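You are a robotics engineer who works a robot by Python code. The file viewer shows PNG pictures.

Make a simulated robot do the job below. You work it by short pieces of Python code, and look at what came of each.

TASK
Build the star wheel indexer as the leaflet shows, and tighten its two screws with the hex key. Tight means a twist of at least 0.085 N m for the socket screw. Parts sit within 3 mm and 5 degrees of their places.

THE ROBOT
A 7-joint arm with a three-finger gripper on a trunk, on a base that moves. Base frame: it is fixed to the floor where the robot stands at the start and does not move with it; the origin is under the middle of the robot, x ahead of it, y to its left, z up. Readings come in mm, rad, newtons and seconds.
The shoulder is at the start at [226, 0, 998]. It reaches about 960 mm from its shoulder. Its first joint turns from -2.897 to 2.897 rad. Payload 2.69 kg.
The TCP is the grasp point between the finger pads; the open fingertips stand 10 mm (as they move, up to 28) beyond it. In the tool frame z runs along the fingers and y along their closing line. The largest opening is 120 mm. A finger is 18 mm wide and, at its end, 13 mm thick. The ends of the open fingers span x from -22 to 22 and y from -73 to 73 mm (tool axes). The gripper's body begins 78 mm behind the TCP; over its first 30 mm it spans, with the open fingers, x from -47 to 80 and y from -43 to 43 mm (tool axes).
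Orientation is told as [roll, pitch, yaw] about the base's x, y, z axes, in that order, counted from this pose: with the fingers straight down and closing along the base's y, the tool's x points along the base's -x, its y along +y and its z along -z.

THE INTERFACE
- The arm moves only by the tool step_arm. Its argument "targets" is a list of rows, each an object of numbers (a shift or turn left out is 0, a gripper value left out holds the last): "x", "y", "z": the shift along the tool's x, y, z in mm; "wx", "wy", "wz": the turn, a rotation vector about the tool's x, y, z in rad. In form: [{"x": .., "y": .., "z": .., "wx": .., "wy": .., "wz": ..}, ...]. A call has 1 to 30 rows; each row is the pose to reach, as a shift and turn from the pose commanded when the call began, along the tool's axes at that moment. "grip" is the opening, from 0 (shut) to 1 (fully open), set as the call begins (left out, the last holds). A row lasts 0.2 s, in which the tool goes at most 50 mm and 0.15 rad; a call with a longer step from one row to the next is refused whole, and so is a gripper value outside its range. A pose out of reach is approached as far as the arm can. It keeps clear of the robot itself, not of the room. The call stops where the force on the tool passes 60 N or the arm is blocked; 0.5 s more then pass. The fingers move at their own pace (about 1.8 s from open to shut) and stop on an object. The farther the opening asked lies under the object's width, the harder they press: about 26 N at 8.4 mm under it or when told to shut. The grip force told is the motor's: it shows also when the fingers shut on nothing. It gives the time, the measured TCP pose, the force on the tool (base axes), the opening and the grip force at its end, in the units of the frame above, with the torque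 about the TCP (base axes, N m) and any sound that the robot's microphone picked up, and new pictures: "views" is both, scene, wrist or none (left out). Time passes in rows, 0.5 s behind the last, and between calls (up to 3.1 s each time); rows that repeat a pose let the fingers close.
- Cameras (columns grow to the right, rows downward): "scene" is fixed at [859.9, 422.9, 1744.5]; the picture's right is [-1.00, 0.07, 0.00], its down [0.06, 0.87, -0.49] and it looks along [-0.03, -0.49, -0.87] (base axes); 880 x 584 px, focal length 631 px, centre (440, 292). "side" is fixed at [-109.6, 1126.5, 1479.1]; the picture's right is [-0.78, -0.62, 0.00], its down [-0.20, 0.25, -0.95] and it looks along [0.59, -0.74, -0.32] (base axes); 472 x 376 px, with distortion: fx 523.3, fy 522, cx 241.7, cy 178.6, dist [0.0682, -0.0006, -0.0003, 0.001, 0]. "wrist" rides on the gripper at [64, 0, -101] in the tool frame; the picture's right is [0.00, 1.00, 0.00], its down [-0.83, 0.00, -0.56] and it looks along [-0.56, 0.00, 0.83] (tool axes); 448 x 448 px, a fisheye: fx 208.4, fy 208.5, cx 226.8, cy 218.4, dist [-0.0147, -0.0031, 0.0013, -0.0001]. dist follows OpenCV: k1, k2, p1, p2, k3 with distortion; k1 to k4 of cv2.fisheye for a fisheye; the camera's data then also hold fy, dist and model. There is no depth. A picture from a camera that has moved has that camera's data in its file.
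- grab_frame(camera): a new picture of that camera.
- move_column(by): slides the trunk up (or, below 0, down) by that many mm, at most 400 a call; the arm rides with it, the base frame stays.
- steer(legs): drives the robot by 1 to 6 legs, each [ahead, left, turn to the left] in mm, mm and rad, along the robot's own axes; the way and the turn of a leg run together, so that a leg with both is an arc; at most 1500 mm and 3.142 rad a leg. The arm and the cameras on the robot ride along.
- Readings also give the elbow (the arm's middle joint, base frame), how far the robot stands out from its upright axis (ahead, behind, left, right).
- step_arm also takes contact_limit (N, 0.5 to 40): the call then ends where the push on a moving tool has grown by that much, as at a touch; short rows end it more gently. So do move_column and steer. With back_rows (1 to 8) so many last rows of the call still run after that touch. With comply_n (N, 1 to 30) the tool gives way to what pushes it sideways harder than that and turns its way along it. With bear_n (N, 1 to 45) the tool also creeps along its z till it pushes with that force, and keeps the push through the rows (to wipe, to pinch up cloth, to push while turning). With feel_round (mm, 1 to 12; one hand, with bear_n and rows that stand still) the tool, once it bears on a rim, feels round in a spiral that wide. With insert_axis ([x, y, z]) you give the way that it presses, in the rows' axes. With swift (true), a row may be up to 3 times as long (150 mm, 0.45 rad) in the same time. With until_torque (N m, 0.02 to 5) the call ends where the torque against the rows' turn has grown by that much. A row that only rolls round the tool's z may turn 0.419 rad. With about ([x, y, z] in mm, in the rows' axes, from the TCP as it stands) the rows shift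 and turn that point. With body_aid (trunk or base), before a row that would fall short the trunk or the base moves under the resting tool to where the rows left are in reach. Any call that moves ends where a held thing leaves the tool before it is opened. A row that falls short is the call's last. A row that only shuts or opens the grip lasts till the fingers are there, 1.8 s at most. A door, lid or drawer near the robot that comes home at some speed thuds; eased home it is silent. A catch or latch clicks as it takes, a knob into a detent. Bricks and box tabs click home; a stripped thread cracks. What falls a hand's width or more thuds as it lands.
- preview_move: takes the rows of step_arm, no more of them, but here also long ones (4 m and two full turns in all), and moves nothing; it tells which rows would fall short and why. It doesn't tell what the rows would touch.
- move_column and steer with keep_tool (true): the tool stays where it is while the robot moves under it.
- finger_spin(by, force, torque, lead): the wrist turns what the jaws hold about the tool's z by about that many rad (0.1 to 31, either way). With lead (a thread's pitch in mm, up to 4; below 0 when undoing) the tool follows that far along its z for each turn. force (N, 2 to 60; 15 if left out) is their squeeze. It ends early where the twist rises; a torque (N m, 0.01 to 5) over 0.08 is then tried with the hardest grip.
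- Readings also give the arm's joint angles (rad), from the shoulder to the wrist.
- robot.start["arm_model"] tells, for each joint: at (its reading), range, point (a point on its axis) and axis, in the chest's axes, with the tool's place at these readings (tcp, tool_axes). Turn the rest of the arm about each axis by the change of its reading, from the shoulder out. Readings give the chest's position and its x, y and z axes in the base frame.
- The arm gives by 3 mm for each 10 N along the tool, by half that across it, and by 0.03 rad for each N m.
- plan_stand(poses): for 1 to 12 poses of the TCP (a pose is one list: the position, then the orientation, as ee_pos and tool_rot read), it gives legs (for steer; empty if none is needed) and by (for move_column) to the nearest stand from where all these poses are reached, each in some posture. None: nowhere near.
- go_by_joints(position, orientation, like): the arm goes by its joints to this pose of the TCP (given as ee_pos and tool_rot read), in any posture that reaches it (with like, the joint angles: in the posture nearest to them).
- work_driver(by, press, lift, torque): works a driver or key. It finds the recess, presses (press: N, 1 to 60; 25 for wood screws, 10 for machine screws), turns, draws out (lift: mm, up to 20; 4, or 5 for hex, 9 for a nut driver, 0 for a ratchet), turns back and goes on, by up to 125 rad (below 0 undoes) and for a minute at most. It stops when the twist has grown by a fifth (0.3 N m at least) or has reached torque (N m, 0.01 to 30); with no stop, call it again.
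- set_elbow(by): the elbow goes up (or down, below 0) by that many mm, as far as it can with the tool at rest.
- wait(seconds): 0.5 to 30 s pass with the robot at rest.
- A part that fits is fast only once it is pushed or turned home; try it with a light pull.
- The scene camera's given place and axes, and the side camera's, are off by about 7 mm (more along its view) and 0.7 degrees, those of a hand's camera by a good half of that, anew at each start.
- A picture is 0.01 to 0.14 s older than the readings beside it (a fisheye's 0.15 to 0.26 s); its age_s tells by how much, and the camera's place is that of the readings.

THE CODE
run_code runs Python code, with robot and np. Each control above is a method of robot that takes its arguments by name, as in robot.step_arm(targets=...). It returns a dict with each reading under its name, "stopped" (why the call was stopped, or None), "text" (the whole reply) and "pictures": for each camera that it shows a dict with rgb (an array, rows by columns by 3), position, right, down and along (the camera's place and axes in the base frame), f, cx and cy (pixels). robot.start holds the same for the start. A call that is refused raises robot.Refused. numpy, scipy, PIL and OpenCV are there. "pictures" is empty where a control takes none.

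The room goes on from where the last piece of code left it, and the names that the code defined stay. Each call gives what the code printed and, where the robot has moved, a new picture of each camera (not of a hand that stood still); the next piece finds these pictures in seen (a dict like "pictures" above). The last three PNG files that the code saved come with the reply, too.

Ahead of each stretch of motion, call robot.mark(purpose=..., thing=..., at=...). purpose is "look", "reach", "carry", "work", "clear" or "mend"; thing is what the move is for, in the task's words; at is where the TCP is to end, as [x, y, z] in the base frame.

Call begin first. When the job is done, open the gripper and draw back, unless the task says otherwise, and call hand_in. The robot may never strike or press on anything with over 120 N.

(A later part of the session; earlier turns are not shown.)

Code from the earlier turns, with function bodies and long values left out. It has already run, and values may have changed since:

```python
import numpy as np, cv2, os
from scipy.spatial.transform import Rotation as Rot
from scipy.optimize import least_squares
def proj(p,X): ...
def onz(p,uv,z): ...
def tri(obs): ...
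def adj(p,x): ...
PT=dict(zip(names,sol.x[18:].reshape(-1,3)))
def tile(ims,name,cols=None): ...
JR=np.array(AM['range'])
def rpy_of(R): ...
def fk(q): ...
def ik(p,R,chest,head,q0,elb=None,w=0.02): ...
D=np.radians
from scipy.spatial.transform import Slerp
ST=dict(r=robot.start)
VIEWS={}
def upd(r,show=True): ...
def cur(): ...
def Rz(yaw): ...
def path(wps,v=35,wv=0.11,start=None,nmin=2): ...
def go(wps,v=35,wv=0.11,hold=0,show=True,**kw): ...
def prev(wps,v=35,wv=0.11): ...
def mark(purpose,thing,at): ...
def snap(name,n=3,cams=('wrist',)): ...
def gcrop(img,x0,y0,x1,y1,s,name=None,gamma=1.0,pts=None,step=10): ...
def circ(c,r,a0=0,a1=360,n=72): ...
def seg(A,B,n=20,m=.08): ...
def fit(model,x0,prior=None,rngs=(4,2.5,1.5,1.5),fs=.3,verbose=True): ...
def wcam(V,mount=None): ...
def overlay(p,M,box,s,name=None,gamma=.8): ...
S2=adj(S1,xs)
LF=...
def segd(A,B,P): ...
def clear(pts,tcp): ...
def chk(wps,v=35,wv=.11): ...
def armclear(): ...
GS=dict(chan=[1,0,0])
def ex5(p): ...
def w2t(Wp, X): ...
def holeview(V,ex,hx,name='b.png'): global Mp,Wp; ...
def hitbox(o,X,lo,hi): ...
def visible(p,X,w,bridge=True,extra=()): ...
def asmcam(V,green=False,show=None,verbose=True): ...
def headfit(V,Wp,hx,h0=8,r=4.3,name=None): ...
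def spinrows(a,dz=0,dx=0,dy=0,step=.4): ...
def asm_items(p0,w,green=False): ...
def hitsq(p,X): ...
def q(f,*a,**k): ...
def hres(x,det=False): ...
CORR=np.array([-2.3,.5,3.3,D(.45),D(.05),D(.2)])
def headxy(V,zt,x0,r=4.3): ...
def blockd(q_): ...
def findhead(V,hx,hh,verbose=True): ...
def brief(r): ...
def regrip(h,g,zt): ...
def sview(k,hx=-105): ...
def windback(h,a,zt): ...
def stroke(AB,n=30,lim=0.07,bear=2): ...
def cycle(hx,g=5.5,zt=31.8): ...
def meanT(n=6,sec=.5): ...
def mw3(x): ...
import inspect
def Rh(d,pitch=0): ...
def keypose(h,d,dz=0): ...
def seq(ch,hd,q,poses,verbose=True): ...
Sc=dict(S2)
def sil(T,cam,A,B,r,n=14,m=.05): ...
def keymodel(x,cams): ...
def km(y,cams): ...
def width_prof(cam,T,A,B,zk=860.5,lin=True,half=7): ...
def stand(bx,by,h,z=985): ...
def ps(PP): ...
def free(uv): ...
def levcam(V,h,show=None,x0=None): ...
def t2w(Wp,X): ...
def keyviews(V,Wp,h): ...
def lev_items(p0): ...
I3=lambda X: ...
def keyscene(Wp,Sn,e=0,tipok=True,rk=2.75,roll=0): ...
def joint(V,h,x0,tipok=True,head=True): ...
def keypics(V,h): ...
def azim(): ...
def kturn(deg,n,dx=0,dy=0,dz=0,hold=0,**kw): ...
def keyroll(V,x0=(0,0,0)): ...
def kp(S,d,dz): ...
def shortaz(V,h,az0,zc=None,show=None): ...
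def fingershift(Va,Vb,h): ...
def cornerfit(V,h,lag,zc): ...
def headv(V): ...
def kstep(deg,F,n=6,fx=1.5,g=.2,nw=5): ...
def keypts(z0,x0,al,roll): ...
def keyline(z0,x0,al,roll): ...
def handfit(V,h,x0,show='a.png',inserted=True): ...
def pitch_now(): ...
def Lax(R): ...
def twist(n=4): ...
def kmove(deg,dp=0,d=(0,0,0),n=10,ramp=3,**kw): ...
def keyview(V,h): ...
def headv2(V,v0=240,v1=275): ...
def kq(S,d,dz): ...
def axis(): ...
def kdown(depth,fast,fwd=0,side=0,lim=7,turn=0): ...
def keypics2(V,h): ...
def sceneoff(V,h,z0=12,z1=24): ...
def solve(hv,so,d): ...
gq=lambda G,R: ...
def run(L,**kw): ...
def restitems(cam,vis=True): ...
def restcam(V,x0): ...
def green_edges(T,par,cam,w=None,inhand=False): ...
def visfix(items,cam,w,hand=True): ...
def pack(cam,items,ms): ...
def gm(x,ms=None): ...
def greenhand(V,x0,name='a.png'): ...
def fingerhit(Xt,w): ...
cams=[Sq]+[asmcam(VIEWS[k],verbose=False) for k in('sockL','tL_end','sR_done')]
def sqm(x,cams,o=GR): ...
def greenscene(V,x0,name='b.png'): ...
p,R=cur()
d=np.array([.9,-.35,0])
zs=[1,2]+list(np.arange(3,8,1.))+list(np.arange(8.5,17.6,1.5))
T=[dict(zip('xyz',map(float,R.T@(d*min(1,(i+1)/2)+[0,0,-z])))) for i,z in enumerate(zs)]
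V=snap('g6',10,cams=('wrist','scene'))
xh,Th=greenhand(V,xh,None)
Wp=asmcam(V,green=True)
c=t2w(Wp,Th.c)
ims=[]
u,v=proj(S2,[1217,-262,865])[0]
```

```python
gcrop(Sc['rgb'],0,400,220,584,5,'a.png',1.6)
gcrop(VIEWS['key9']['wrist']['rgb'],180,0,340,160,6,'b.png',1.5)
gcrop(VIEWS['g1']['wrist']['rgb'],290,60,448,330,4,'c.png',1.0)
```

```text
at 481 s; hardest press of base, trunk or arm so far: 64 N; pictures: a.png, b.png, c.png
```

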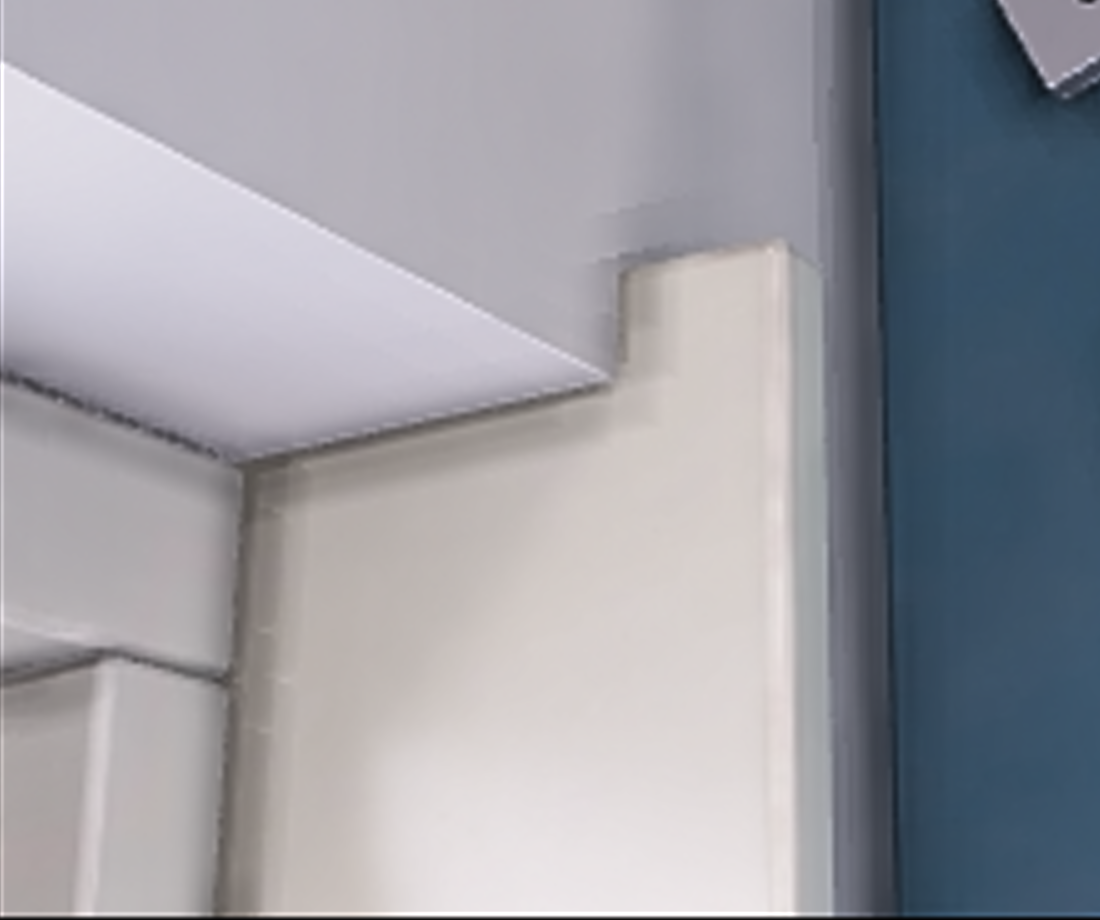

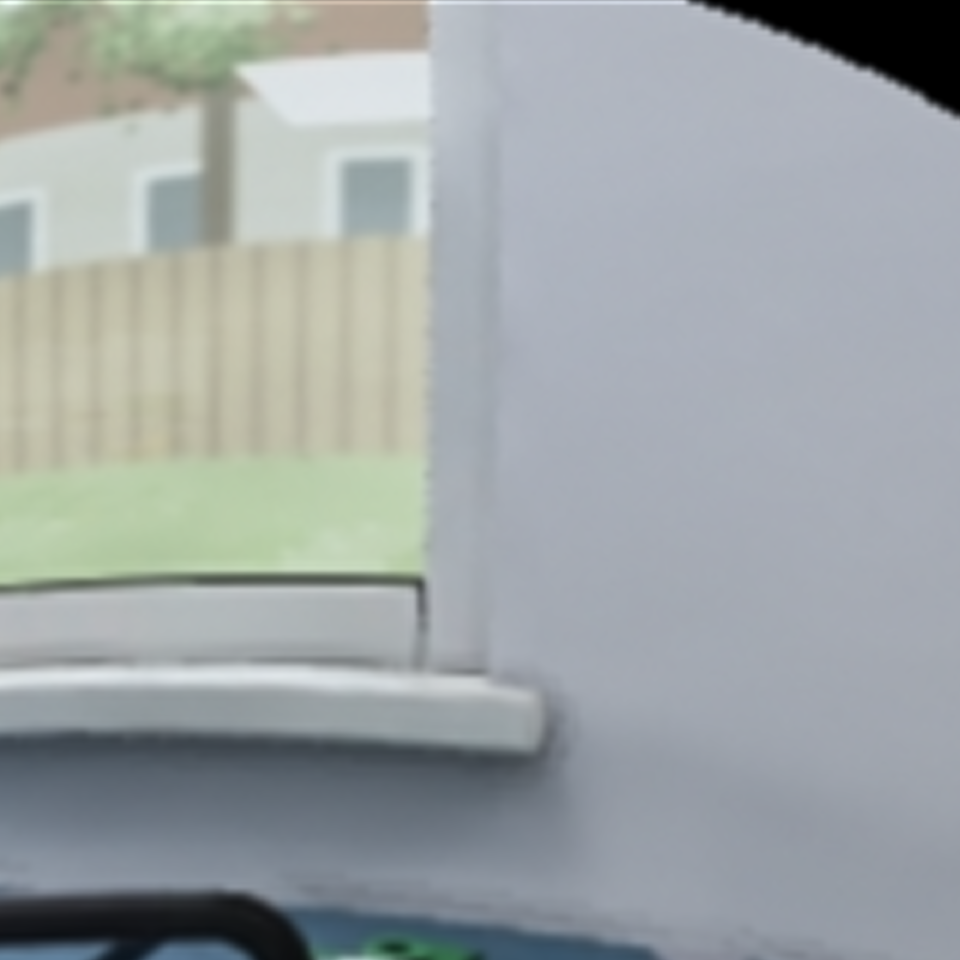

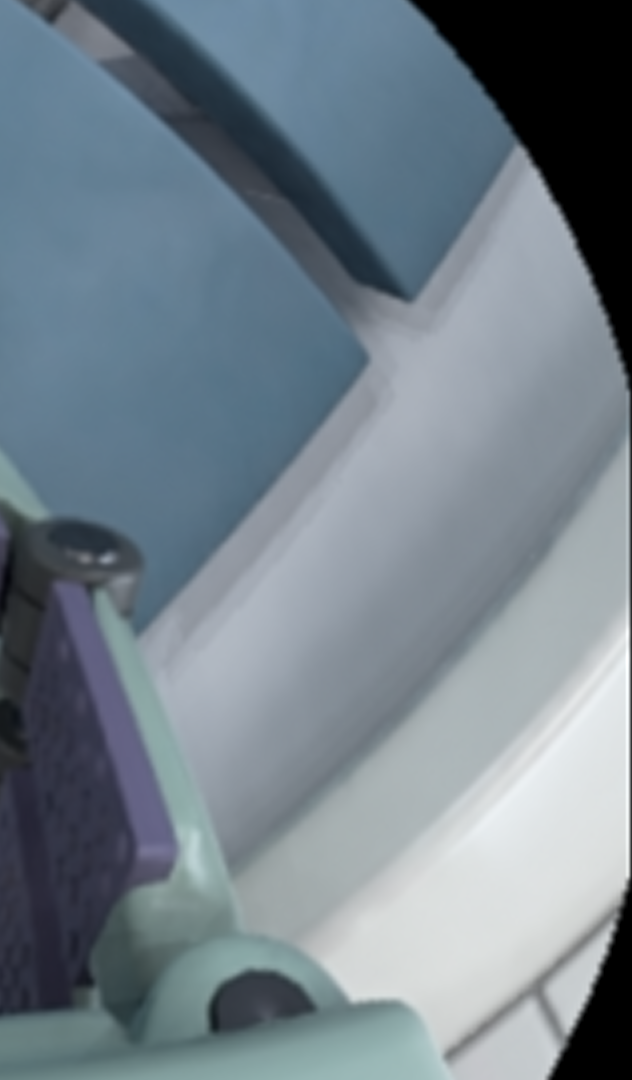

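```python
W9=wcam(VIEWS['key9'])
X,res=tri([(S2,np.array([618/5,400+378/5])),(W9,np.array([180+488/6,677/6]))]); print('reveal corner',X.round(0),res)
X2,res=tri([(S2,np.array([782/5,400+243/5])),(W9,np.array([180+540/6,693/6]))]); print('sill corner',X2.round(0),res)
e0=np.array([1283,-279.]); e1=np.array([1192,340.]); t=(e1-e0)/np.linalg.norm(e1-e0); nW=np.array([t[1],-t[0]]); print(nW,'wall behind bench edge',(X[:2]-e0)@nW,'knob to edge',(e0-[1217,-262])@nW)
def ikE(p,R,ch,hd,q0,elb):
    Rh_=Rot.from_euler('z',hd).as_matrix(); pl=Rh_.T@(np.array(p)-ch); Rl=Rh_.T@R
    def f(q):
        a,b,pts=fk(q); return np.r_[a-pl,300*Rot.from_matrix(b@Rl.T).as_rotvec(),.05*(q-q0),0.01*(pts[3][2]-elb)]
    s=least_squares(f,np.clip(q0,JR[:,0]+1e-3,JR[:,1]-1e-3),bounds=(JR[:,0],JR[:,1])); a,b,pts=fk(s.x); return s.x,np.linalg.norm(s.fun[:6]),pts@Rh_.T+ch
KN=np.array([1217,-262,892.])
for bx,by,h in((385,-330,0),(420,-330,0),(450,-300,0),(450,-380,0),(450,-330,-.25),(420,-380,.2),(450,-430,.15),(440,-250,-.3)):
    ch,hd=stand(bx,by,h,1036)
    q,e,pts=ikE(KN,Rz(-81.6),ch,hd,np.array([.2,2.1,-1.6,1.2,-.7,1.2,-1.2]),400)
    q2,e2,pts2=ikE([752,-38,935],Rz(-81.3),ch,hd,np.array([-.2,1.9,-1.4,2.3,-1.2,1.6,.5]),130)
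    print((bx,by,h),'e',round(e,1),q.round(2),'elb',pts[3].round(),'clear',clear(pts,KN),'blk',blockd(q),'| place e',round(e2,1),q2.round(2),'elb',pts2[3].round(),clear(pts2,[752,-38,935]))
```

```text
reveal corner [1227.  229.  977.] [array([-0.8, -2.5]), array([-1. ,  0.3])]
sill corner [1195.  196.  973.] [array([-1.1, -3.8]), array([-1.7,  0.5])]
[0.99 0.15] wall behind bench edge 18.64124286729964 knob to edge 62.82553388724451
(385, -330, 0) e 0.0 [ 0.39  2.16 -2.22  1.29 -0.77  1.24 -1.17] elb [ 906. -423. 1220.] clear [223.  54. 136.] blk 83.6 | place e 0.0 [ 0.14  1.91 -1.28  2.32 -1.13  1.54  0.5 ] elb [ 946. -343. 1166.] [153. 153. 166.]
(420, -330, 0) e 0.0 [ 0.52  2.16 -2.06  1.46 -0.88  1.24 -1.05] elb [ 927. -455. 1224.] clear [213.  57. 136.] blk 80.2 | place e 0.0 [ 0.06  1.91 -1.26  2.36 -1.11  1.54  0.62] elb [ 981. -318. 1166.] [119. 119. 166.]
(450, -300, 0) e 0.0 [ 0.67  2.16 -1.96  1.6  -0.95  1.24 -1.01] elb [ 934. -464. 1226.] clear [210.  59. 136.] blk 74.9 | place e 0.0 [ 0.07  1.9  -1.19  2.47 -1.07  1.54  0.73] elb [1011. -290. 1166.] [ 91.  91. 166.]
(450, -380, 0) e 0.0 [ 0.49  2.16 -1.99  1.55 -0.93  1.24 -0.9 ] elb [ 959. -496. 1225.] clear [201.  61. 136.] blk 81.0 | place e 0.0 [-0.14  1.92 -1.32  2.25 -1.15  1.54  0.7 ] elb [1002. -300. 1166.] [100. 100. 166.]
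(450, -330, -0.25) e 0.0 [ 0.21  2.16 -2.02  1.52 -0.91  1.24 -0.91] elb [ 956. -493. 1225.] clear [201.  60. 136.] blk 87.1 | place e 0.0 [-0.39  1.92 -1.33  2.22 -1.15  1.54  0.67] elb [ 995. -306. 1166.] [106. 106. 166.]
(420, -380, 0.2) e 0.0 [ 0.69  2.16 -2.08  1.43 -0.87  1.24 -1.06] elb [ 926. -454. 1223.] clear [213.  56. 136.] blk 74.0 | place e 0.0 [ 0.26  1.91 -1.27  2.34 -1.12  1.54  0.61] elb [ 977. -321. 1166.] [124. 124. 166.]
(450, -430, 0.15) e 0.0 [ 0.59  2.16 -2.01  1.53 -0.92  1.24 -0.89] elb [ 962. -500. 1225.] clear [200.  61. 136.] blk 77.6 | place e 0.0 [-0.02  1.92 -1.34  2.19 -1.16  1.54  0.68] elb [ 996. -305. 1166.] [105. 105. 166.]
(440, -250, -0.3) e 0.0 [ 0.28  2.16 -2.02  1.51 -0.91  1.24 -1.04] elb [ 929. -457. 1225.] clear [212.  57. 136.] blk 86.1 | place e 0.0 [-0.22  1.91 -1.23  2.41 -1.1   1.54  0.66] elb [ 991. -309. 1166.] [110. 110. 166.]
at 481 s; hardest press of base, trunk or arm so far: 64 N; pictures: none, as the robot has not moved
```

```python
r=ST['r']; print([l for l in r['text'].split('\n') if l.startswith(('robot x','trunk'))])
bx,by,bh=r['robot x, y, heading']; TG=np.array([405,-345,-.05]); MID=np.array([272,170,-.6])
def Rt(psi,tilt,az):   # hand yawed psi, fingers leaning 'tilt' toward azimuth az
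    return Rot.from_rotvec(D(tilt)*np.array([np.sin(D(az)),-np.cos(D(az)),0])).as_matrix()@Rz(psi)
Pend=np.array([1035,-305,1190.]); Rend=Rt(-81.6,30,8.4); print(Rend[:,2])
def ride(p,R,a,b):
    Q=Rot.from_euler('z',b[2]-a[2]).as_matrix(); return Q@(p-[a[0],a[1],0])+[b[0],b[1],0],Q@R
Ptr,Rtr=ride(Pend,Rend,TG,(bx,by,bh)); print('travel pose now',Ptr,np.degrees(rpy_of(Rtr)))
def legs_for(a,pts):
    out=[]
    for b in pts:
        t=b[2]-a[2]; hh=a[2]+t/2; d=np.array(b[:2])-a[:2]; k=1 if abs(t)<1e-3 else (t/2)/np.sin(t/2)
        out.append([float(k*(d@[np.cos(hh),np.sin(hh)])),float(k*(d@[-np.sin(hh),np.cos(hh)])),float(t)]); a=np.array(b)
    return out
def simlegs(a,legs,n=10):
    a=np.array(a,float); P=[a.copy()]
    for f,l,t in legs:
        for i in range(n*10):
            hh=a[2]+t/n/20; a+=[(f*np.cos(hh)-l*np.sin(hh))/n/10,(f*np.sin(hh)+l*np.cos(hh))/n/10,t/n/10]
            if i%10==9: P.append(a.copy())
    return np.array(P)
LEGS=legs_for(np.array([bx,by,bh]),[MID,TG]); print(np.round(LEGS,2)); P=simlegs((bx,by,bh),LEGS)
for b in P[::2]:
    hp=ride(Ptr,Rtr,(bx,by,bh),b)[0]; print(b.round(2),'legs',[int(np.hypot(b[0]-x,b[1]-y)) for x,y in((632,232),(622,325),(740,-600))],'edge',int((np.array([583,267])-b[:2])@[.989,.151]),'hand',hp.round())
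ch=np.array(r['chest position'])+[0,0,44]; q=np.array(r['joint angles']); p,R=cur()
o=seq(ch,bh,q,[(p+[0,0,44],R),((p+Ptr)/2+[0,0,30],Slerp([0,1],Rot.from_matrix([R,Rtr]))(.5).as_matrix()),(Ptr,Rtr)]); q=o[-1][2]
ch,hd=stand(*TG,1036); p0,R0_=Pend,Rend
OVER=[(np.array([1130,-280,1182.]),Rt(-81.6,33,8.4)),(np.array([1190,-266,1120.]),Rt(-81.6,22,8.4)),(np.array([1212,-262,1020.]),Rt(-81.6,6,8.4)),(np.array([1217,-262,945.]),Rz(-81.6)),(KN,Rz(-81.6))]
for p,R in path(OVER,v=30,start=(Pend,Rend)):
    q,e,pts=ik(p,R,ch,hd,q,w=.1); print(p.round(),round(e,1),q.round(2),pts[3].round(),clear(pts,p),blockd(q))
```

```text
['trunk travel left (down, up): [-569.0, 44.0]', 'robot x, y, heading: [297.4, 541.6, -0.971]']
[ 0.49  0.07 -0.87]
travel pose now [ 710.41   64.19 1190.  ] [  30.      0.   -134.37]
[[ 246.24 -282.31    0.37]
 [ 294.18 -451.24    0.55]]
[297.4  541.6   -0.97] legs [455, 390, 1224] edge 240 hand [ 710.   64. 1190.]
[281.3  468.45  -0.9 ] legs [422, 369, 1162] edge 267 hand [ 729.   23. 1190.]
[270.66 394.3   -0.82] legs [396, 358, 1099] edge 289 hand [ 750.  -17. 1190.]
[265.56 319.57  -0.75] legs [376, 356, 1034] edge 306 hand [ 774.  -55. 1190.]
[266.   244.66  -0.67] legs [366, 364, 968] edge 316 hand [ 801.  -91. 1190.]
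[272.  170.   -0.6] legs [365, 382, 901] edge 322 hand [ 830. -125. 1190.]
[275.52  62.38  -0.49] legs [394, 434, 809] edge 334 hand [ 863. -170. 1190.]
[290.84 -44.2   -0.38] legs [438, 495, 714] edge 335 hand [ 900. -211. 1190.]
[ 317.77 -148.46   -0.27] legs [493, 562, 618] edge 325 hand [ 941. -247. 1190.]
[ 355.97 -249.13   -0.16] legs [554, 632, 520] edge 302 hand [ 987. -279. 1190.]
[ 405.   -345.     -0.05] legs [620, 704, 421] edge 268 hand [1035. -305. 1190.]
[742.  32. 976.] e 0.0 [ 0.83  1.93 -1.37  1.87 -1.17  1.65 -0.05] elb [ 383.   22. 1169.] wr [ 742.   31. 1211.] blk 85.7
[ 726.   48. 1091.] e 0.0 [ 0.95  2.03 -1.06  1.94 -1.19  1.71 -0.29] elb [ 348.   48. 1210.] wr [ 689.   97. 1318.] blk 73.5
[ 710.   64. 1190.] e 0.0 [ 1.02  2.03 -0.78  1.96 -1.24  1.74 -0.59] elb [ 321.   62. 1219.] wr [ 626.  147. 1394.] blk 69.3
[1047. -302. 1190.] 0.0 [ 1.    2.04 -0.81  1.93 -1.26  1.72 -0.61] [ 806. -612. 1221.] [347. 309.  89.] 70.0
[1071. -295. 1189.] 0.0 [ 0.96  2.05 -0.86  1.88 -1.31  1.7  -0.63] [ 816. -603. 1222.] [341. 296.  81.] 71.2
[1099. -288. 1187.] 0.0 [ 0.91  2.05 -0.92  1.83 -1.35  1.66 -0.66] [ 829. -593. 1222.] [332. 280.  79.] 73.0
[1125. -281. 1183.] 0.0 [ 0.86  2.05 -0.98  1.78 -1.4   1.63 -0.68] [ 841. -584. 1221.] [322. 265.  84.] 75.0
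[1148. -276. 1174.] 0.0 [ 0.8   2.06 -1.04  1.69 -1.4   1.64 -0.72] [ 857. -568. 1219.] [305. 246.  92.] 78.0
[1171. -270. 1152.] 0.0 [ 0.72  2.04 -1.12  1.61 -1.41  1.65 -0.76] [ 876. -553. 1212.] [282. 220.  98.] 82.2
[1187. -267. 1126.] 0.0 [ 0.67  2.01 -1.18  1.54 -1.41  1.66 -0.78] [ 891. -542. 1201.] [260. 194. 104.] 86.5
[1197. -265. 1100.] 0.0 [ 0.62  1.98 -1.24  1.49 -1.4   1.68 -0.81] [ 904. -532. 1191.] [241. 171. 107.] 90.4
[1204. -263. 1072.] 0.0 [ 0.57  1.95 -1.29  1.44 -1.39  1.7  -0.83] [ 917. -522. 1179.] [221. 146. 110.] 94.5
[1209. -262. 1042.] 0.0 [ 0.53  1.91 -1.34  1.39 -1.38  1.73 -0.85] [ 928. -513. 1165.] [201. 120. 116.] 98.6
[1213. -262. 1013.] 0.0 [ 0.5   1.88 -1.38  1.34 -1.37  1.75 -0.87] [ 938. -505. 1151.] [184.  95. 122.] 102.5
[1215. -262.  984.] 0.0 [ 0.49  1.84 -1.41  1.33 -1.38  1.74 -0.88] [ 944. -503. 1136.] [172.  72. 127.] 105.8
[1217. -262.  955.] 0.0 [ 0.47  1.8  -1.45  1.32 -1.39  1.73 -0.89] [ 950. -500. 1122.] [160.  48. 134.] 109.0
[1217. -262.  926.] 0.0 [ 0.47  1.76 -1.48  1.34 -1.41  1.7  -0.88] [ 952. -502. 1107.] [152.  26. 136.] 111.7
[1217. -262.  903.] 0.0 [ 0.48  1.73 -1.5   1.36 -1.43  1.67 -0.88] [ 953. -505. 1096.] [149.  10. 136.] 113.5
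[1217. -262.  892.] 0.0 [ 0.48  1.72 -1.51  1.37 -1.44  1.66 -0.87] [ 953. -507. 1091.] [147.   1. 136.] 114.5
at 481 s; hardest press of base, trunk or arm so far: 64 N; pictures: none, as the robot has not moved
```

```python
r=ST['r']; _,_,pts=fk(np.array(r['joint angles'])); A=np.array(r['chest axes']).T; pts=pts@A.T+r['chest position']
E,Wr=pts[3],pts[5]; u_=(E-Wr)/np.linalg.norm(E-Wr); v_=S2['position']-Wr; n_=np.cross(u_,v_); n_/=np.linalg.norm(n_)
Pm=[(proj(S2,[Wr+s*u_+k*n_ for s in(0,50,100,150,200,250,300,361)]),c) for k,c in((0,(255,0,0)),(30,(255,0,255)),(-30,(255,0,255)),(40,(0,0,255)),(-40,(0,0,255)))]
gcrop(VIEWS['g6']['scene']['rgb'],470,150,880,300,3,'a.png',1,pts=Pm)
print(pts.round())
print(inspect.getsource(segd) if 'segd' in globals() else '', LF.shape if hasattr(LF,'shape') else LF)
```

```text
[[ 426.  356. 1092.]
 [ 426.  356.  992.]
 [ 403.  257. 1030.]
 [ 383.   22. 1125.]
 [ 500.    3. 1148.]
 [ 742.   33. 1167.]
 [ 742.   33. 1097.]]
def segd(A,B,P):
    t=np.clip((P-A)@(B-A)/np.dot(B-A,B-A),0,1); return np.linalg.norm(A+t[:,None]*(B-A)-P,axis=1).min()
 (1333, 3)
at 481 s; hardest press of base, trunk or arm so far: 64 N; pictures: a.png
```

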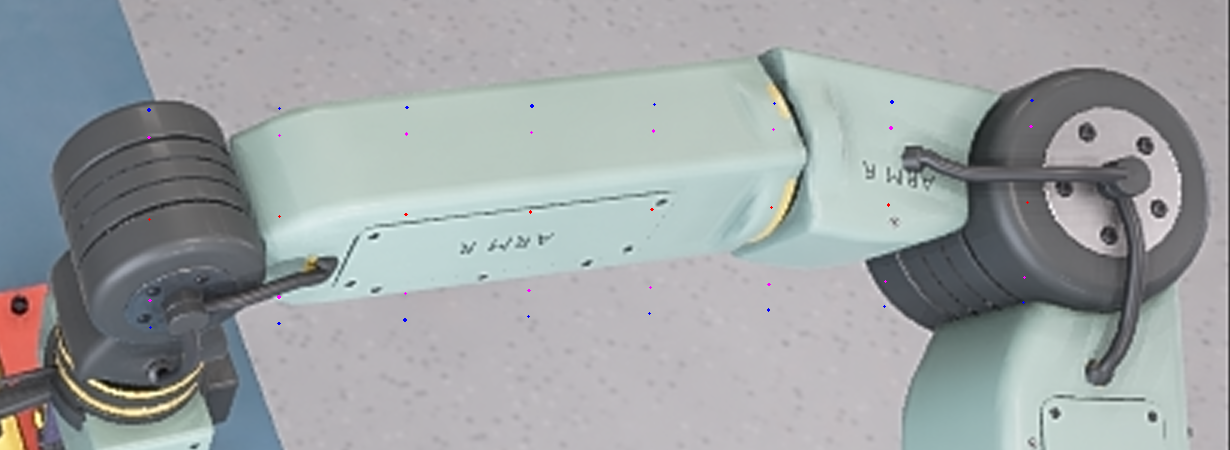

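```python
def clear(pts,tcp): return np.round([segd(pts[1],pts[3],LF),segd(pts[4],pts[5],LF),segd(pts[5],np.array(tcp,float),LF),np.linalg.norm(LF-pts[3],axis=1).min()])
TG=np.array([412,-300,-.25]); MID=np.array([272,170,-.68])
ch,hd=stand(*TG,1036); qK,e,pts=ikE(KN,Rz(-81.6),ch,hd,np.array([.2,2.1,-1.9,1.3,-.8,1.2,-1.1]),400); print(qK.round(2),pts[3].round(),clear(pts,KN),blockd(qK))
Ptr,Rtr=ride(Pend,Rend,TG,(bx,by,bh)); print('travel pose now',Ptr,np.degrees(rpy_of(Rtr)))
mark('clear','green wheel',cur()[0]+[0,0,44])
r=upd(robot.step_arm(targets=[dict(z=-2.5)]*3,grip=56/120))
r=upd(robot.move_column(by=43))
p,R=cur(); W=[((p+Ptr)/2+[0,0,10],Slerp([0,1],Rot.from_matrix([R,Rtr]))(.5).as_matrix()),(Ptr,Rtr)]
V=snap('g7',6,cams=('wrist','scene'))
chk(W); prev(W)
```

```text
[ 0.16  2.16 -2.14  1.37 -0.83  1.24 -1.07] [ 924. -452. 1222.] [213.  66. 136. 213.] 87.7
travel pose now [ 762.06  126.58 1190.  ] [  30.      0.   -122.91]
t 481.9 pos [743.1, 31.7, 929.0] rot [   0.      0.17 -170.74] F [0.0, 0.0, 0.4] T [0.01, -0.02, 0.0] w 56.0 gf 0.1 stop None
   q [ 0.83  1.93 -1.37  1.88 -1.17  1.64 -0.04] elb [382.9, 22.7, 1122.9] chest [370.2, 437.8, 992.0]
   > mean force: [0.09, 0.13, -0.14]
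   > joints allow a turn about the tool's z of: [3.142, -2.967]
   > hardest press of base, trunk or arm so far: 64 N
   > stops so far: 2
t 482.9 pos [743.2, 31.6, 971.6] rot [   0.      0.17 -170.74] F [0.7, -1.4, 0.3] T [0.03, 0.03, -0.01] w 56.0 gf 0.1 stop None
   q [ 0.83  1.93 -1.37  1.87 -1.16  1.64 -0.04] elb [379.8, 21.3, 1165.9] chest [370.0, 436.0, 1031.4]
   > hardest press of base, trunk or arm so far: 64 N
   > stops so far: 2
[ 746.   43. 1003.] 0.0 [ 0.84  1.97 -1.29  1.9  -1.16  1.66 -0.1 ] [ 380.   27. 1179.] [591. 335. 213. 611.]
[ 750.   64. 1055.] 0.0 [ 0.86  2.01 -1.15  1.93 -1.17  1.68 -0.21] [ 376.   36. 1198.] [599. 379. 239. 624.]
[ 754.   84. 1102.] 0.0 [ 0.87  2.04 -1.02  1.95 -1.17  1.7  -0.33] [ 373.   44. 1211.] [604. 423. 264. 634.]
[ 758.  105. 1146.] 0.0 [ 0.86  2.06 -0.9   1.95 -1.19  1.71 -0.46] [ 373.   49. 1219.] [606. 467. 288. 639.]
[ 761.  123. 1183.] 0.0 [ 0.85  2.07 -0.8   1.95 -1.21  1.71 -0.58] [ 374.   52. 1224.] [607. 503. 307. 640.]
11 every row is in reach
at 483 s; hardest press of base, trunk or arm so far: 64 N; pictures: scene, wrist, side
```

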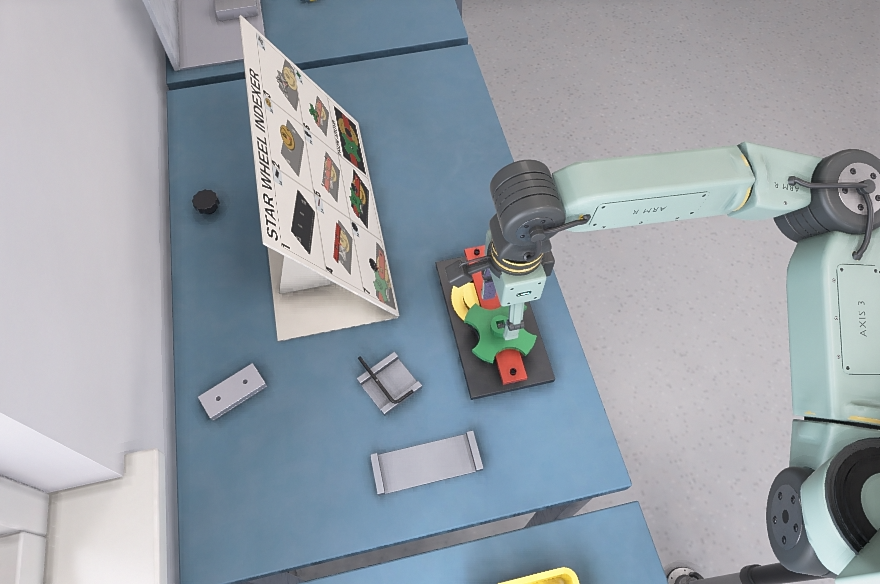

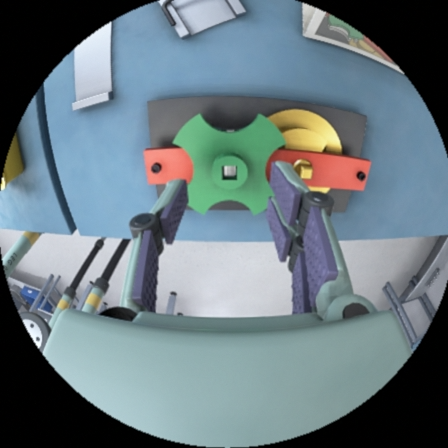

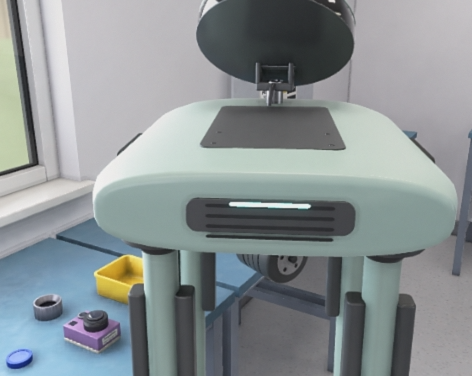

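```python
mark('reach','knob',[1217,-262,892])
r=go(W,v=40,wv=.13)
if not r['stopped']:
    b0=np.array(r['robot x, y, heading']); LEGS=legs_for(b0,[MID,TG]); P=simlegs(b0,LEGS)
    print(np.round(LEGS,2),[min(int(np.hypot(b[0]-x,b[1]-y)) for b in P) for x,y in((632,232),(622,325),(740,-600))])
    r=upd(robot.steer(legs=LEGS)); print(r['robot x, y, heading'],armclear())
    robot.wait(seconds=.5)
    V=snap('n0',8,cams=('wrist','scene','side'))
```

```text
t 485.4 pos [762.3, 126.6, 1189.5] rot [  29.62   -0.06 -123.19] F [0.5, -0.8, 0.3] T [-0.01, -0.03, 0.0] w 56.0 gf 0.1 stop None
   q [ 0.81  2.04 -0.77  1.95 -1.24  1.76 -0.59] elb [383.9, 42.7, 1216.4] chest [370.8, 435.2, 1033.8]
   > joints allow a turn about the tool's z of: [3.665, -2.443]
   > hardest press of base, trunk or arm so far: 64 N
   > stops so far: 2
[[ 256.76 -271.64    0.29]
 [ 338.5  -360.08    0.43]] [363, 352, 444]
t 491.3 pos [1040.0, -324.6, 1191.6] rot [ 29.79  -0.11 -82.56] F [-0.3, -0.7, -0.6] T [0.0, -0.01, -0.01] w 56.0 gf 0.1 stop None
   q [ 0.81  2.04 -0.77  1.95 -1.24  1.76 -0.58] elb [806.7, -630.1, 1216.1] chest [540.9, -345.5, 1033.6]
   > hardest press of base, trunk or arm so far: 64 N
   > stops so far: 2
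[416.0, -310.8, -0.26] [345. 315.  95. 376.]
at 492 s; hardest press of base, trunk or arm so far: 64 N; pictures: scene, wrist, side
```

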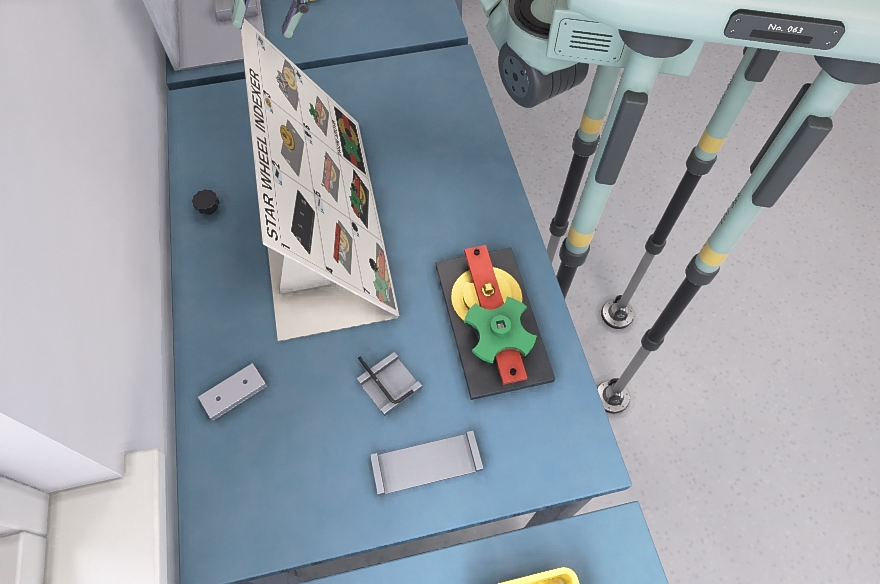

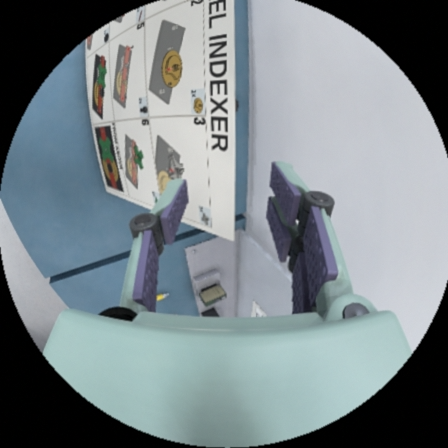

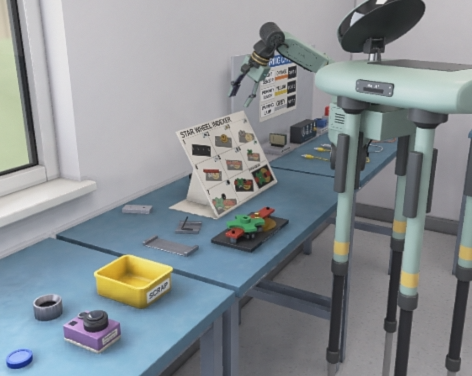

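```python
V=VIEWS['n0']; Ww=adj(wcam(V),np.r_[V['R']@CORR[:3],V['R']@CORR[3:]])
TL,TR,BL_,BR=[PT[k] for k in('lfTL','lfTR','lfBL','lfBR')]
def lfm(x):
    W_=adj(Ww,x); M=[]
    for A,B,n in((TR+.02*(TL-TR),TR+.5*(TL-TR),40),(BR,BR+.6*(BL_-BR),30),(BR+.0*(TR-BR),BR+.4*(TR-BR),10),(BR+.85*(TR-BR),TR,6)): M.append((W_,seg(A,B,n,.05),GS))
    M.append((W_,seg([1323-3,-544+20,848],[1283,-279,848],10),GS))
    return M
overlay(V['wrist'],lfm(np.zeros(6)),(70,0,300,260),4,'b.png')
x=fit(lfm,np.zeros(6),prior=lambda x:x/[10,10,2,.004,.004,.01],rngs=(8,5,3,2,1.5)); print(x[:3],np.degrees(x[3:]),fit.sd[:3]); overlay(V['wrist'],lfm(x),(70,0,300,260),4,'a.png')
r=ST['r']; ch=np.array(r['chest position']); hd=np.arctan2(r['chest axes'][0][1],r['chest axes'][0][0]); q=np.array(r['joint angles'])
OFF=-x[:3]*[1,1,0]
OVER=[(np.array([1130,-290,1182.])+OFF,Rt(-81.6,33,8.4)),(np.array([1190,-268,1125.])+OFF,Rt(-81.6,21,8.4)),(np.array([1212,-262,1050.])+OFF,Rt(-81.6,8,8.4))]
chk(OVER); prev(OVER)
```

```text
n 96 rms px 0.15289223791633968
[-3.37 -0.15 -4.97] [-0.05  0.02 -0.09] [0.38 0.82 0.27]
[1077. -311. 1190.] 0.0 [ 0.74  2.05 -0.85  1.88 -1.3   1.71 -0.62] [ 825. -617. 1221.] [336. 294.  81. 356.]
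[1134. -290. 1182.] 0.0 [ 0.63  2.06 -0.98  1.77 -1.4   1.64 -0.67] [ 853. -594. 1219.] [316. 259.  88. 323.]
[1182. -272. 1143.] 0.0 [ 0.45  2.03 -1.14  1.56 -1.4   1.68 -0.75] [ 897. -554. 1207.] [265. 206. 105. 265.]
[1208. -263. 1088.] 0.0 [ 0.32  1.97 -1.27  1.41 -1.38  1.74 -0.82] [ 929. -524. 1183.] [215. 152. 118. 215.]
[1215. -262. 1050.] 0.0 [ 0.27  1.92 -1.33  1.34 -1.37  1.77 -0.85] [ 944. -511. 1165.] [189. 119. 125. 189.]
10 every row is in reach
at 492 s; hardest press of base, trunk or arm so far: 64 N; pictures: scene, wrist, side, b.png, a.png
```

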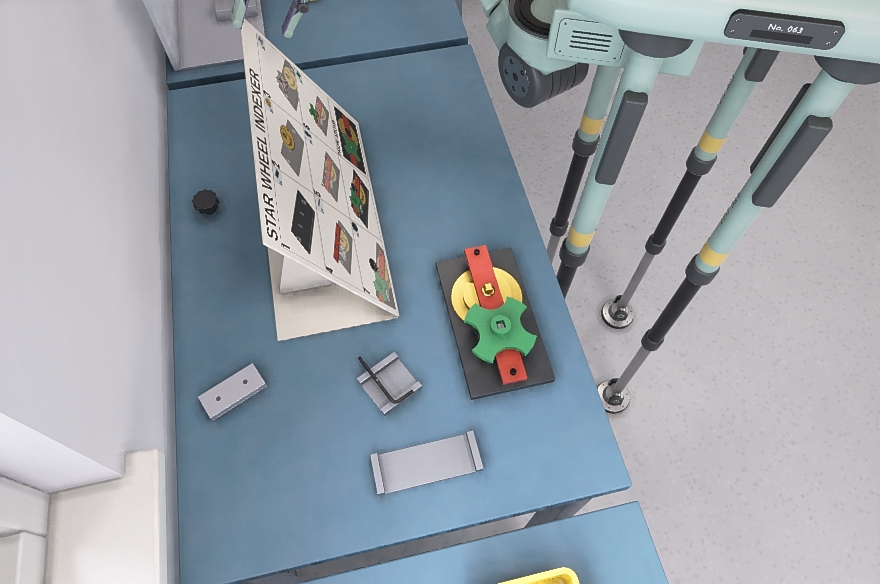

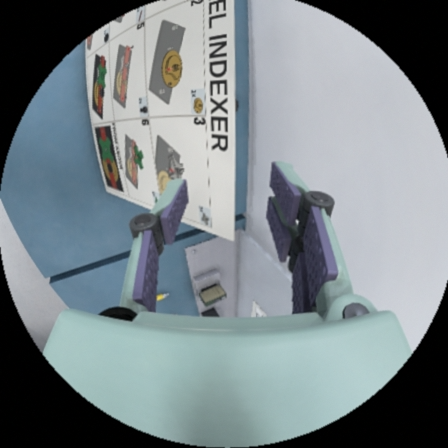

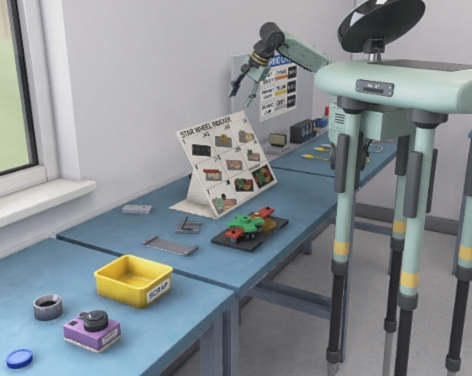

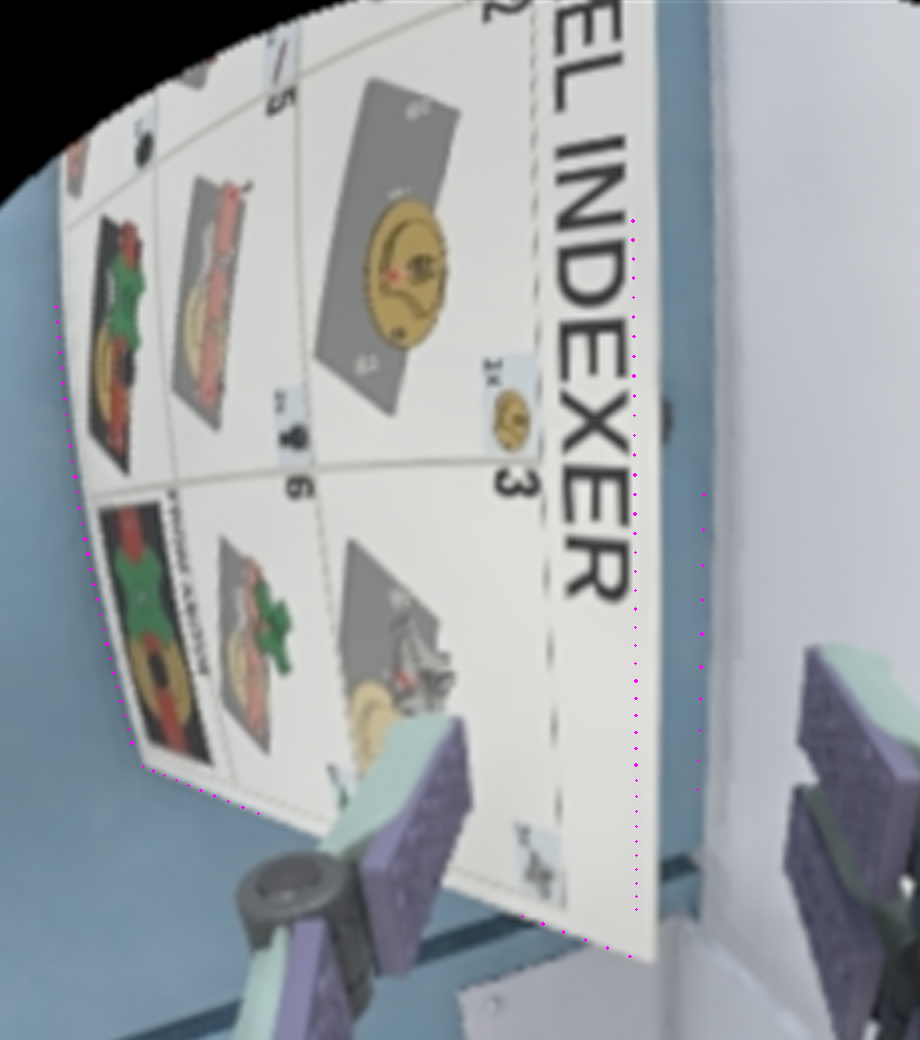

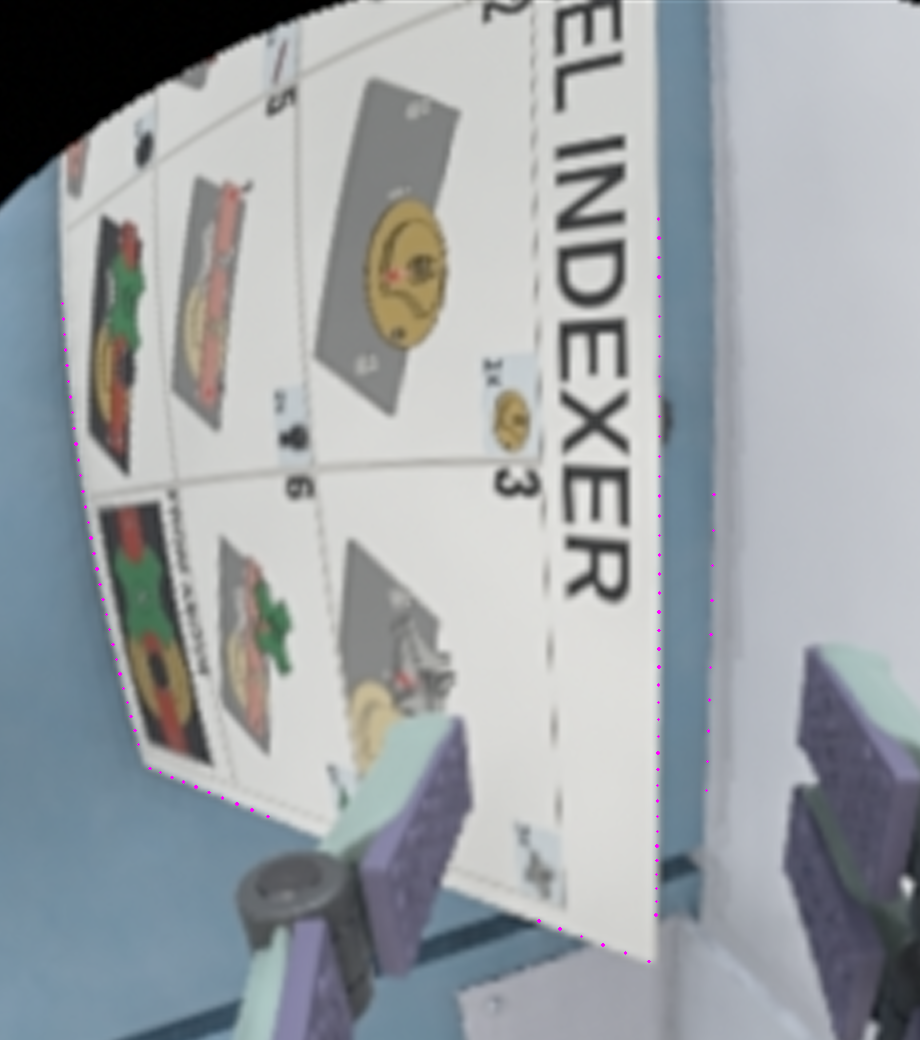

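```python
LF0=LF.copy(); LF=LF0+[3.4,0,5]
r=go(OVER,v=32,wv=.1,hold=3)
print(armclear())
V=snap('n1',10,cams=('wrist','scene','side'))
Ww=adj(wcam(V),np.r_[V['R']@CORR[:3]-[3.4,0,3],V['R']@CORR[3:]]); u,v=proj(Ww,[1217,-262,870])[0]; print(u,v)
gcrop(V['wrist']['rgb'],u-30,v-30,u+30,v+30,14,'a.png',.5)
def qpose(p,R,q2=2.145):
    r=ST['r']; ch=np.array(r['chest position']); hd=np.arctan2(r['chest axes'][0][1],r['chest axes'][0][0]); Rh_=Rot.from_euler('z',hd).as_matrix(); pl=Rh_.T@(np.array(p)-ch); Rl=Rh_.T@R
    def f(q):
        a,b,pts=fk(q); return np.r_[a-pl,300*Rot.from_matrix(b@Rl.T).as_rotvec(),100*(q[1]-q2)]
    s=least_squares(f,np.clip(qK,JR[:,0]+.01,JR[:,1]-.01),bounds=(JR[:,0],JR[:,1])); return s.x,np.linalg.norm(s.fun)
def jsim(qa,qb,n=6):
    r=ST['r']; A=np.array(r['chest axes']).T
    for t in np.linspace(0,1,n):
        q=qa+(qb-qa)*t; a,b,pts=fk(q); pts=pts@A.T+r['chest position']; a=A@a+r['chest position']; print(a.round(),(A@b)[:,2].round(2),pts[3].round(),clear(pts,a),blockd(q))
qh,e=qpose(np.array([1217,-262,935])+OFF,Rz(-81.6)); print(qh.round(2),e); jsim(np.array(r['joint angles']),qh)
```

```text
t 494.7 pos [1214.5, -261.6, 1046.7] rot [  7.79   0.17 -81.65] F [-0.2, -0.2, 0.6] T [0.03, -0.05, -0.01] w 56.0 gf 0.2 stop None
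   q [ 0.27  1.92 -1.33  1.34 -1.37  1.77 -0.84] elb [944.2, -511.9, 1163.1] chest [541.0, -345.7, 1033.1]
   > mean force: [0.03, -0.07, -0.08]
   > joints allow a turn about the tool's z of: [3.84, -2.094]
   > hardest press of base, trunk or arm so far: 64 N
   > stops so far: 2
[190. 114. 120. 190.]
214.37224454999625 144.80383057690446
[ 0.18  2.14 -1.97  1.34 -0.91  1.38 -1.01] 1.2064276240718595e-12
[1216. -263. 1048.] [ 0.14  0.02 -0.99] [ 944. -513. 1164.] [190. 114. 121. 190.] 105.1
[1214. -251. 1021.] [ 0.1   0.01 -1.  ] [ 943. -504. 1175.] [191. 109. 122. 191.] 102.0
[1214. -245.  996.] [ 0.06  0.   -1.  ] [ 941. -496. 1185.] [194. 102. 124. 194.] 98.9
[1214. -246.  973.] [ 0.03  0.   -1.  ] [ 939. -488. 1196.] [199.  96. 128. 199.] 95.7
[1216. -251.  952.] [ 0.01 -0.   -1.  ] [ 935. -481. 1207.] [204.  90. 132. 204.] 92.4
[1220. -262.  935.] [-0. -0. -1.] [ 931. -474. 1217.] [210.  85. 136. 210.] 89.1
at 495 s; hardest press of base, trunk or arm so far: 64 N; pictures: scene, wrist, side, a.png
```

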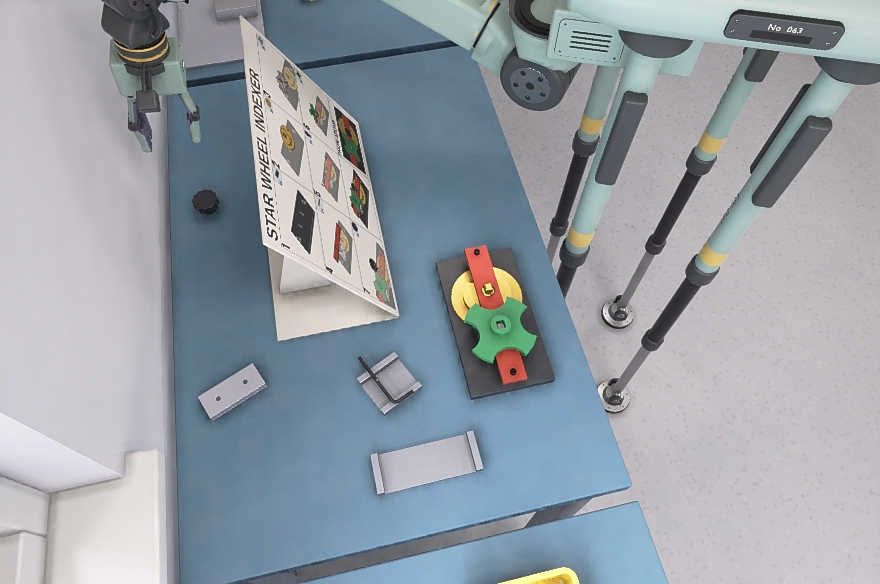

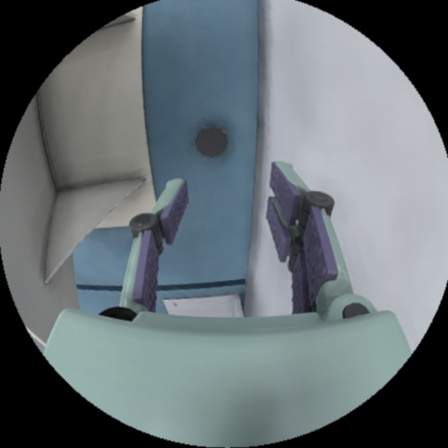

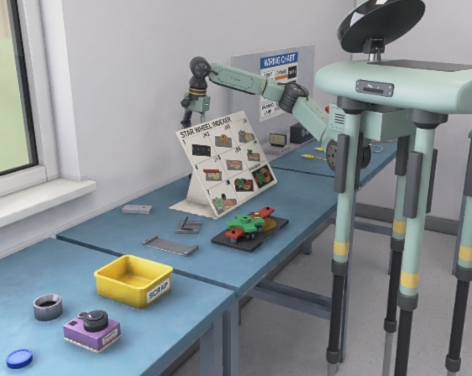

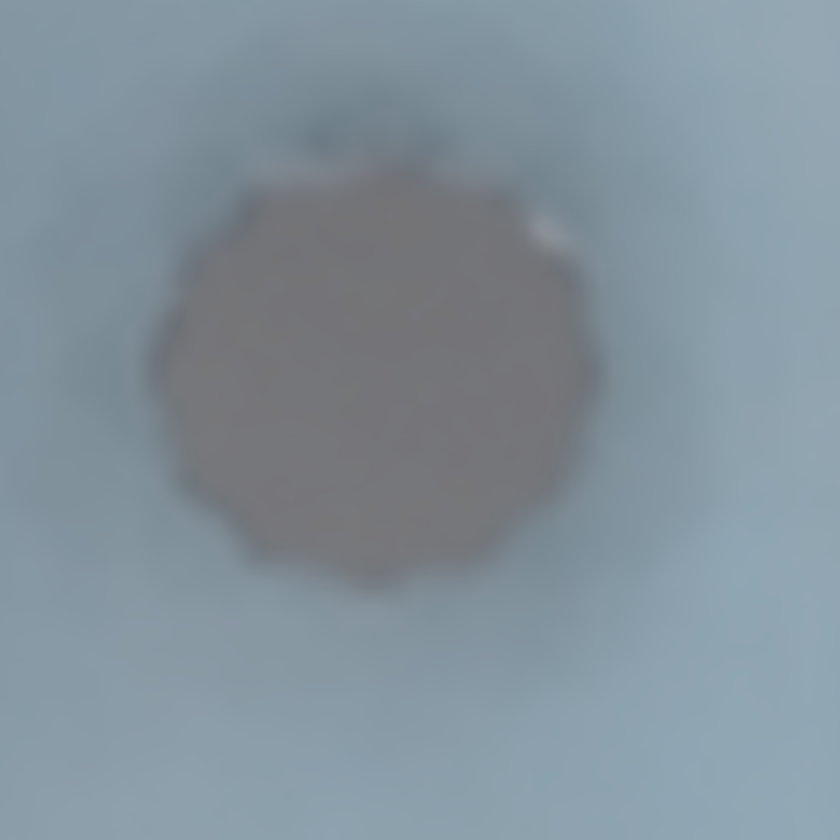

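```python
def ribs(c,r,a,ph,a0=0,a1=360,n=96):
    t=np.radians(np.linspace(a0,a1,n,endpoint=(a1-a0)<360)); f=lambda t:np.c_[c[0]+(r+a*np.cos(12*(t-ph)))*np.cos(t),c[1]+(r+a*np.cos(12*(t-ph)))*np.sin(t),np.full(len(t),c[2])]
    g=lambda t:np.c_[-np.sin(t),np.cos(t),0*t]
    return f(t),f(t)+.05*g(t)
BK={'chan':[0,0,1]}
def knobm(x):
    W_=adj(Ww,np.r_[x[6:9],0,0,0]); az=np.degrees(np.arctan2(*(S2['position']-x[:3])[[1,0]]))
    return [(Sc,ribs(x[:3],x[3],x[4],x[5],az+95,az+265,60),BK),(W_,ribs(x[:3],x[3],x[4],x[5]),BK)]
best=None
for ph in(0,10,20):
    x0=np.r_[1216,-258,872,19,.5,D(ph),0,0,0]
    x=fit(knobm,x0,prior=lambda x:(x-x0)/[10,10,5,3,.3,1,3,3,1.5],rngs=(5,3,1.5,1.2)); print(x.round(2),np.degrees(x[5]))
xn=x; M=knobm(x); overlay(V['wrist'],M,(u-30,v-30,u+30,v+30),12,'a.png',.5); uu,vv=proj(S2,[1217,-262,865])[0]
b=gcrop(Sc['rgb'],uu-22,vv-22,uu+22,vv+22,18,'b.png',.45,pts=[(proj(S2,M[0][1][0]),(255,0,255)),(proj(S2,circ([x[0],x[1],848],14,n=24)[0]),(0,255,0)),(proj(S2,circ([x[0],x[1],x[2]-14],x[3],n=24)[0]),(255,255,0))])
W_=adj(Ww,np.r_[x[6:9],0,0,0]); kh=w2t(W_,x[:3]); print('top in hand',kh,'in readings frame',V['p']+V['R']@(kh-[2.2,.85,1.5]))
```

```text
n 142 rms px 0.12047591972939779
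[1214.82 -256.28  874.11   20.81    0.5     0.08    2.83    0.95   -0.18] 4.803072255808826
n 142 rms px 0.12047888740744167
[1214.82 -256.28  874.11   20.81    0.5     0.08    2.83    0.95   -0.18] 4.805120096866323
n 142 rms px 0.1438859954271298
[1214.75 -256.15  874.28   20.81   -0.44    0.35    2.77    1.02   -0.21] 19.824987916004634
top in hand [  5.74 -19.65 164.67] in readings frame [1215.71 -257.34  882.26]
at 495 s; hardest press of base, trunk or arm so far: 64 N; pictures: a.png, b.png
```

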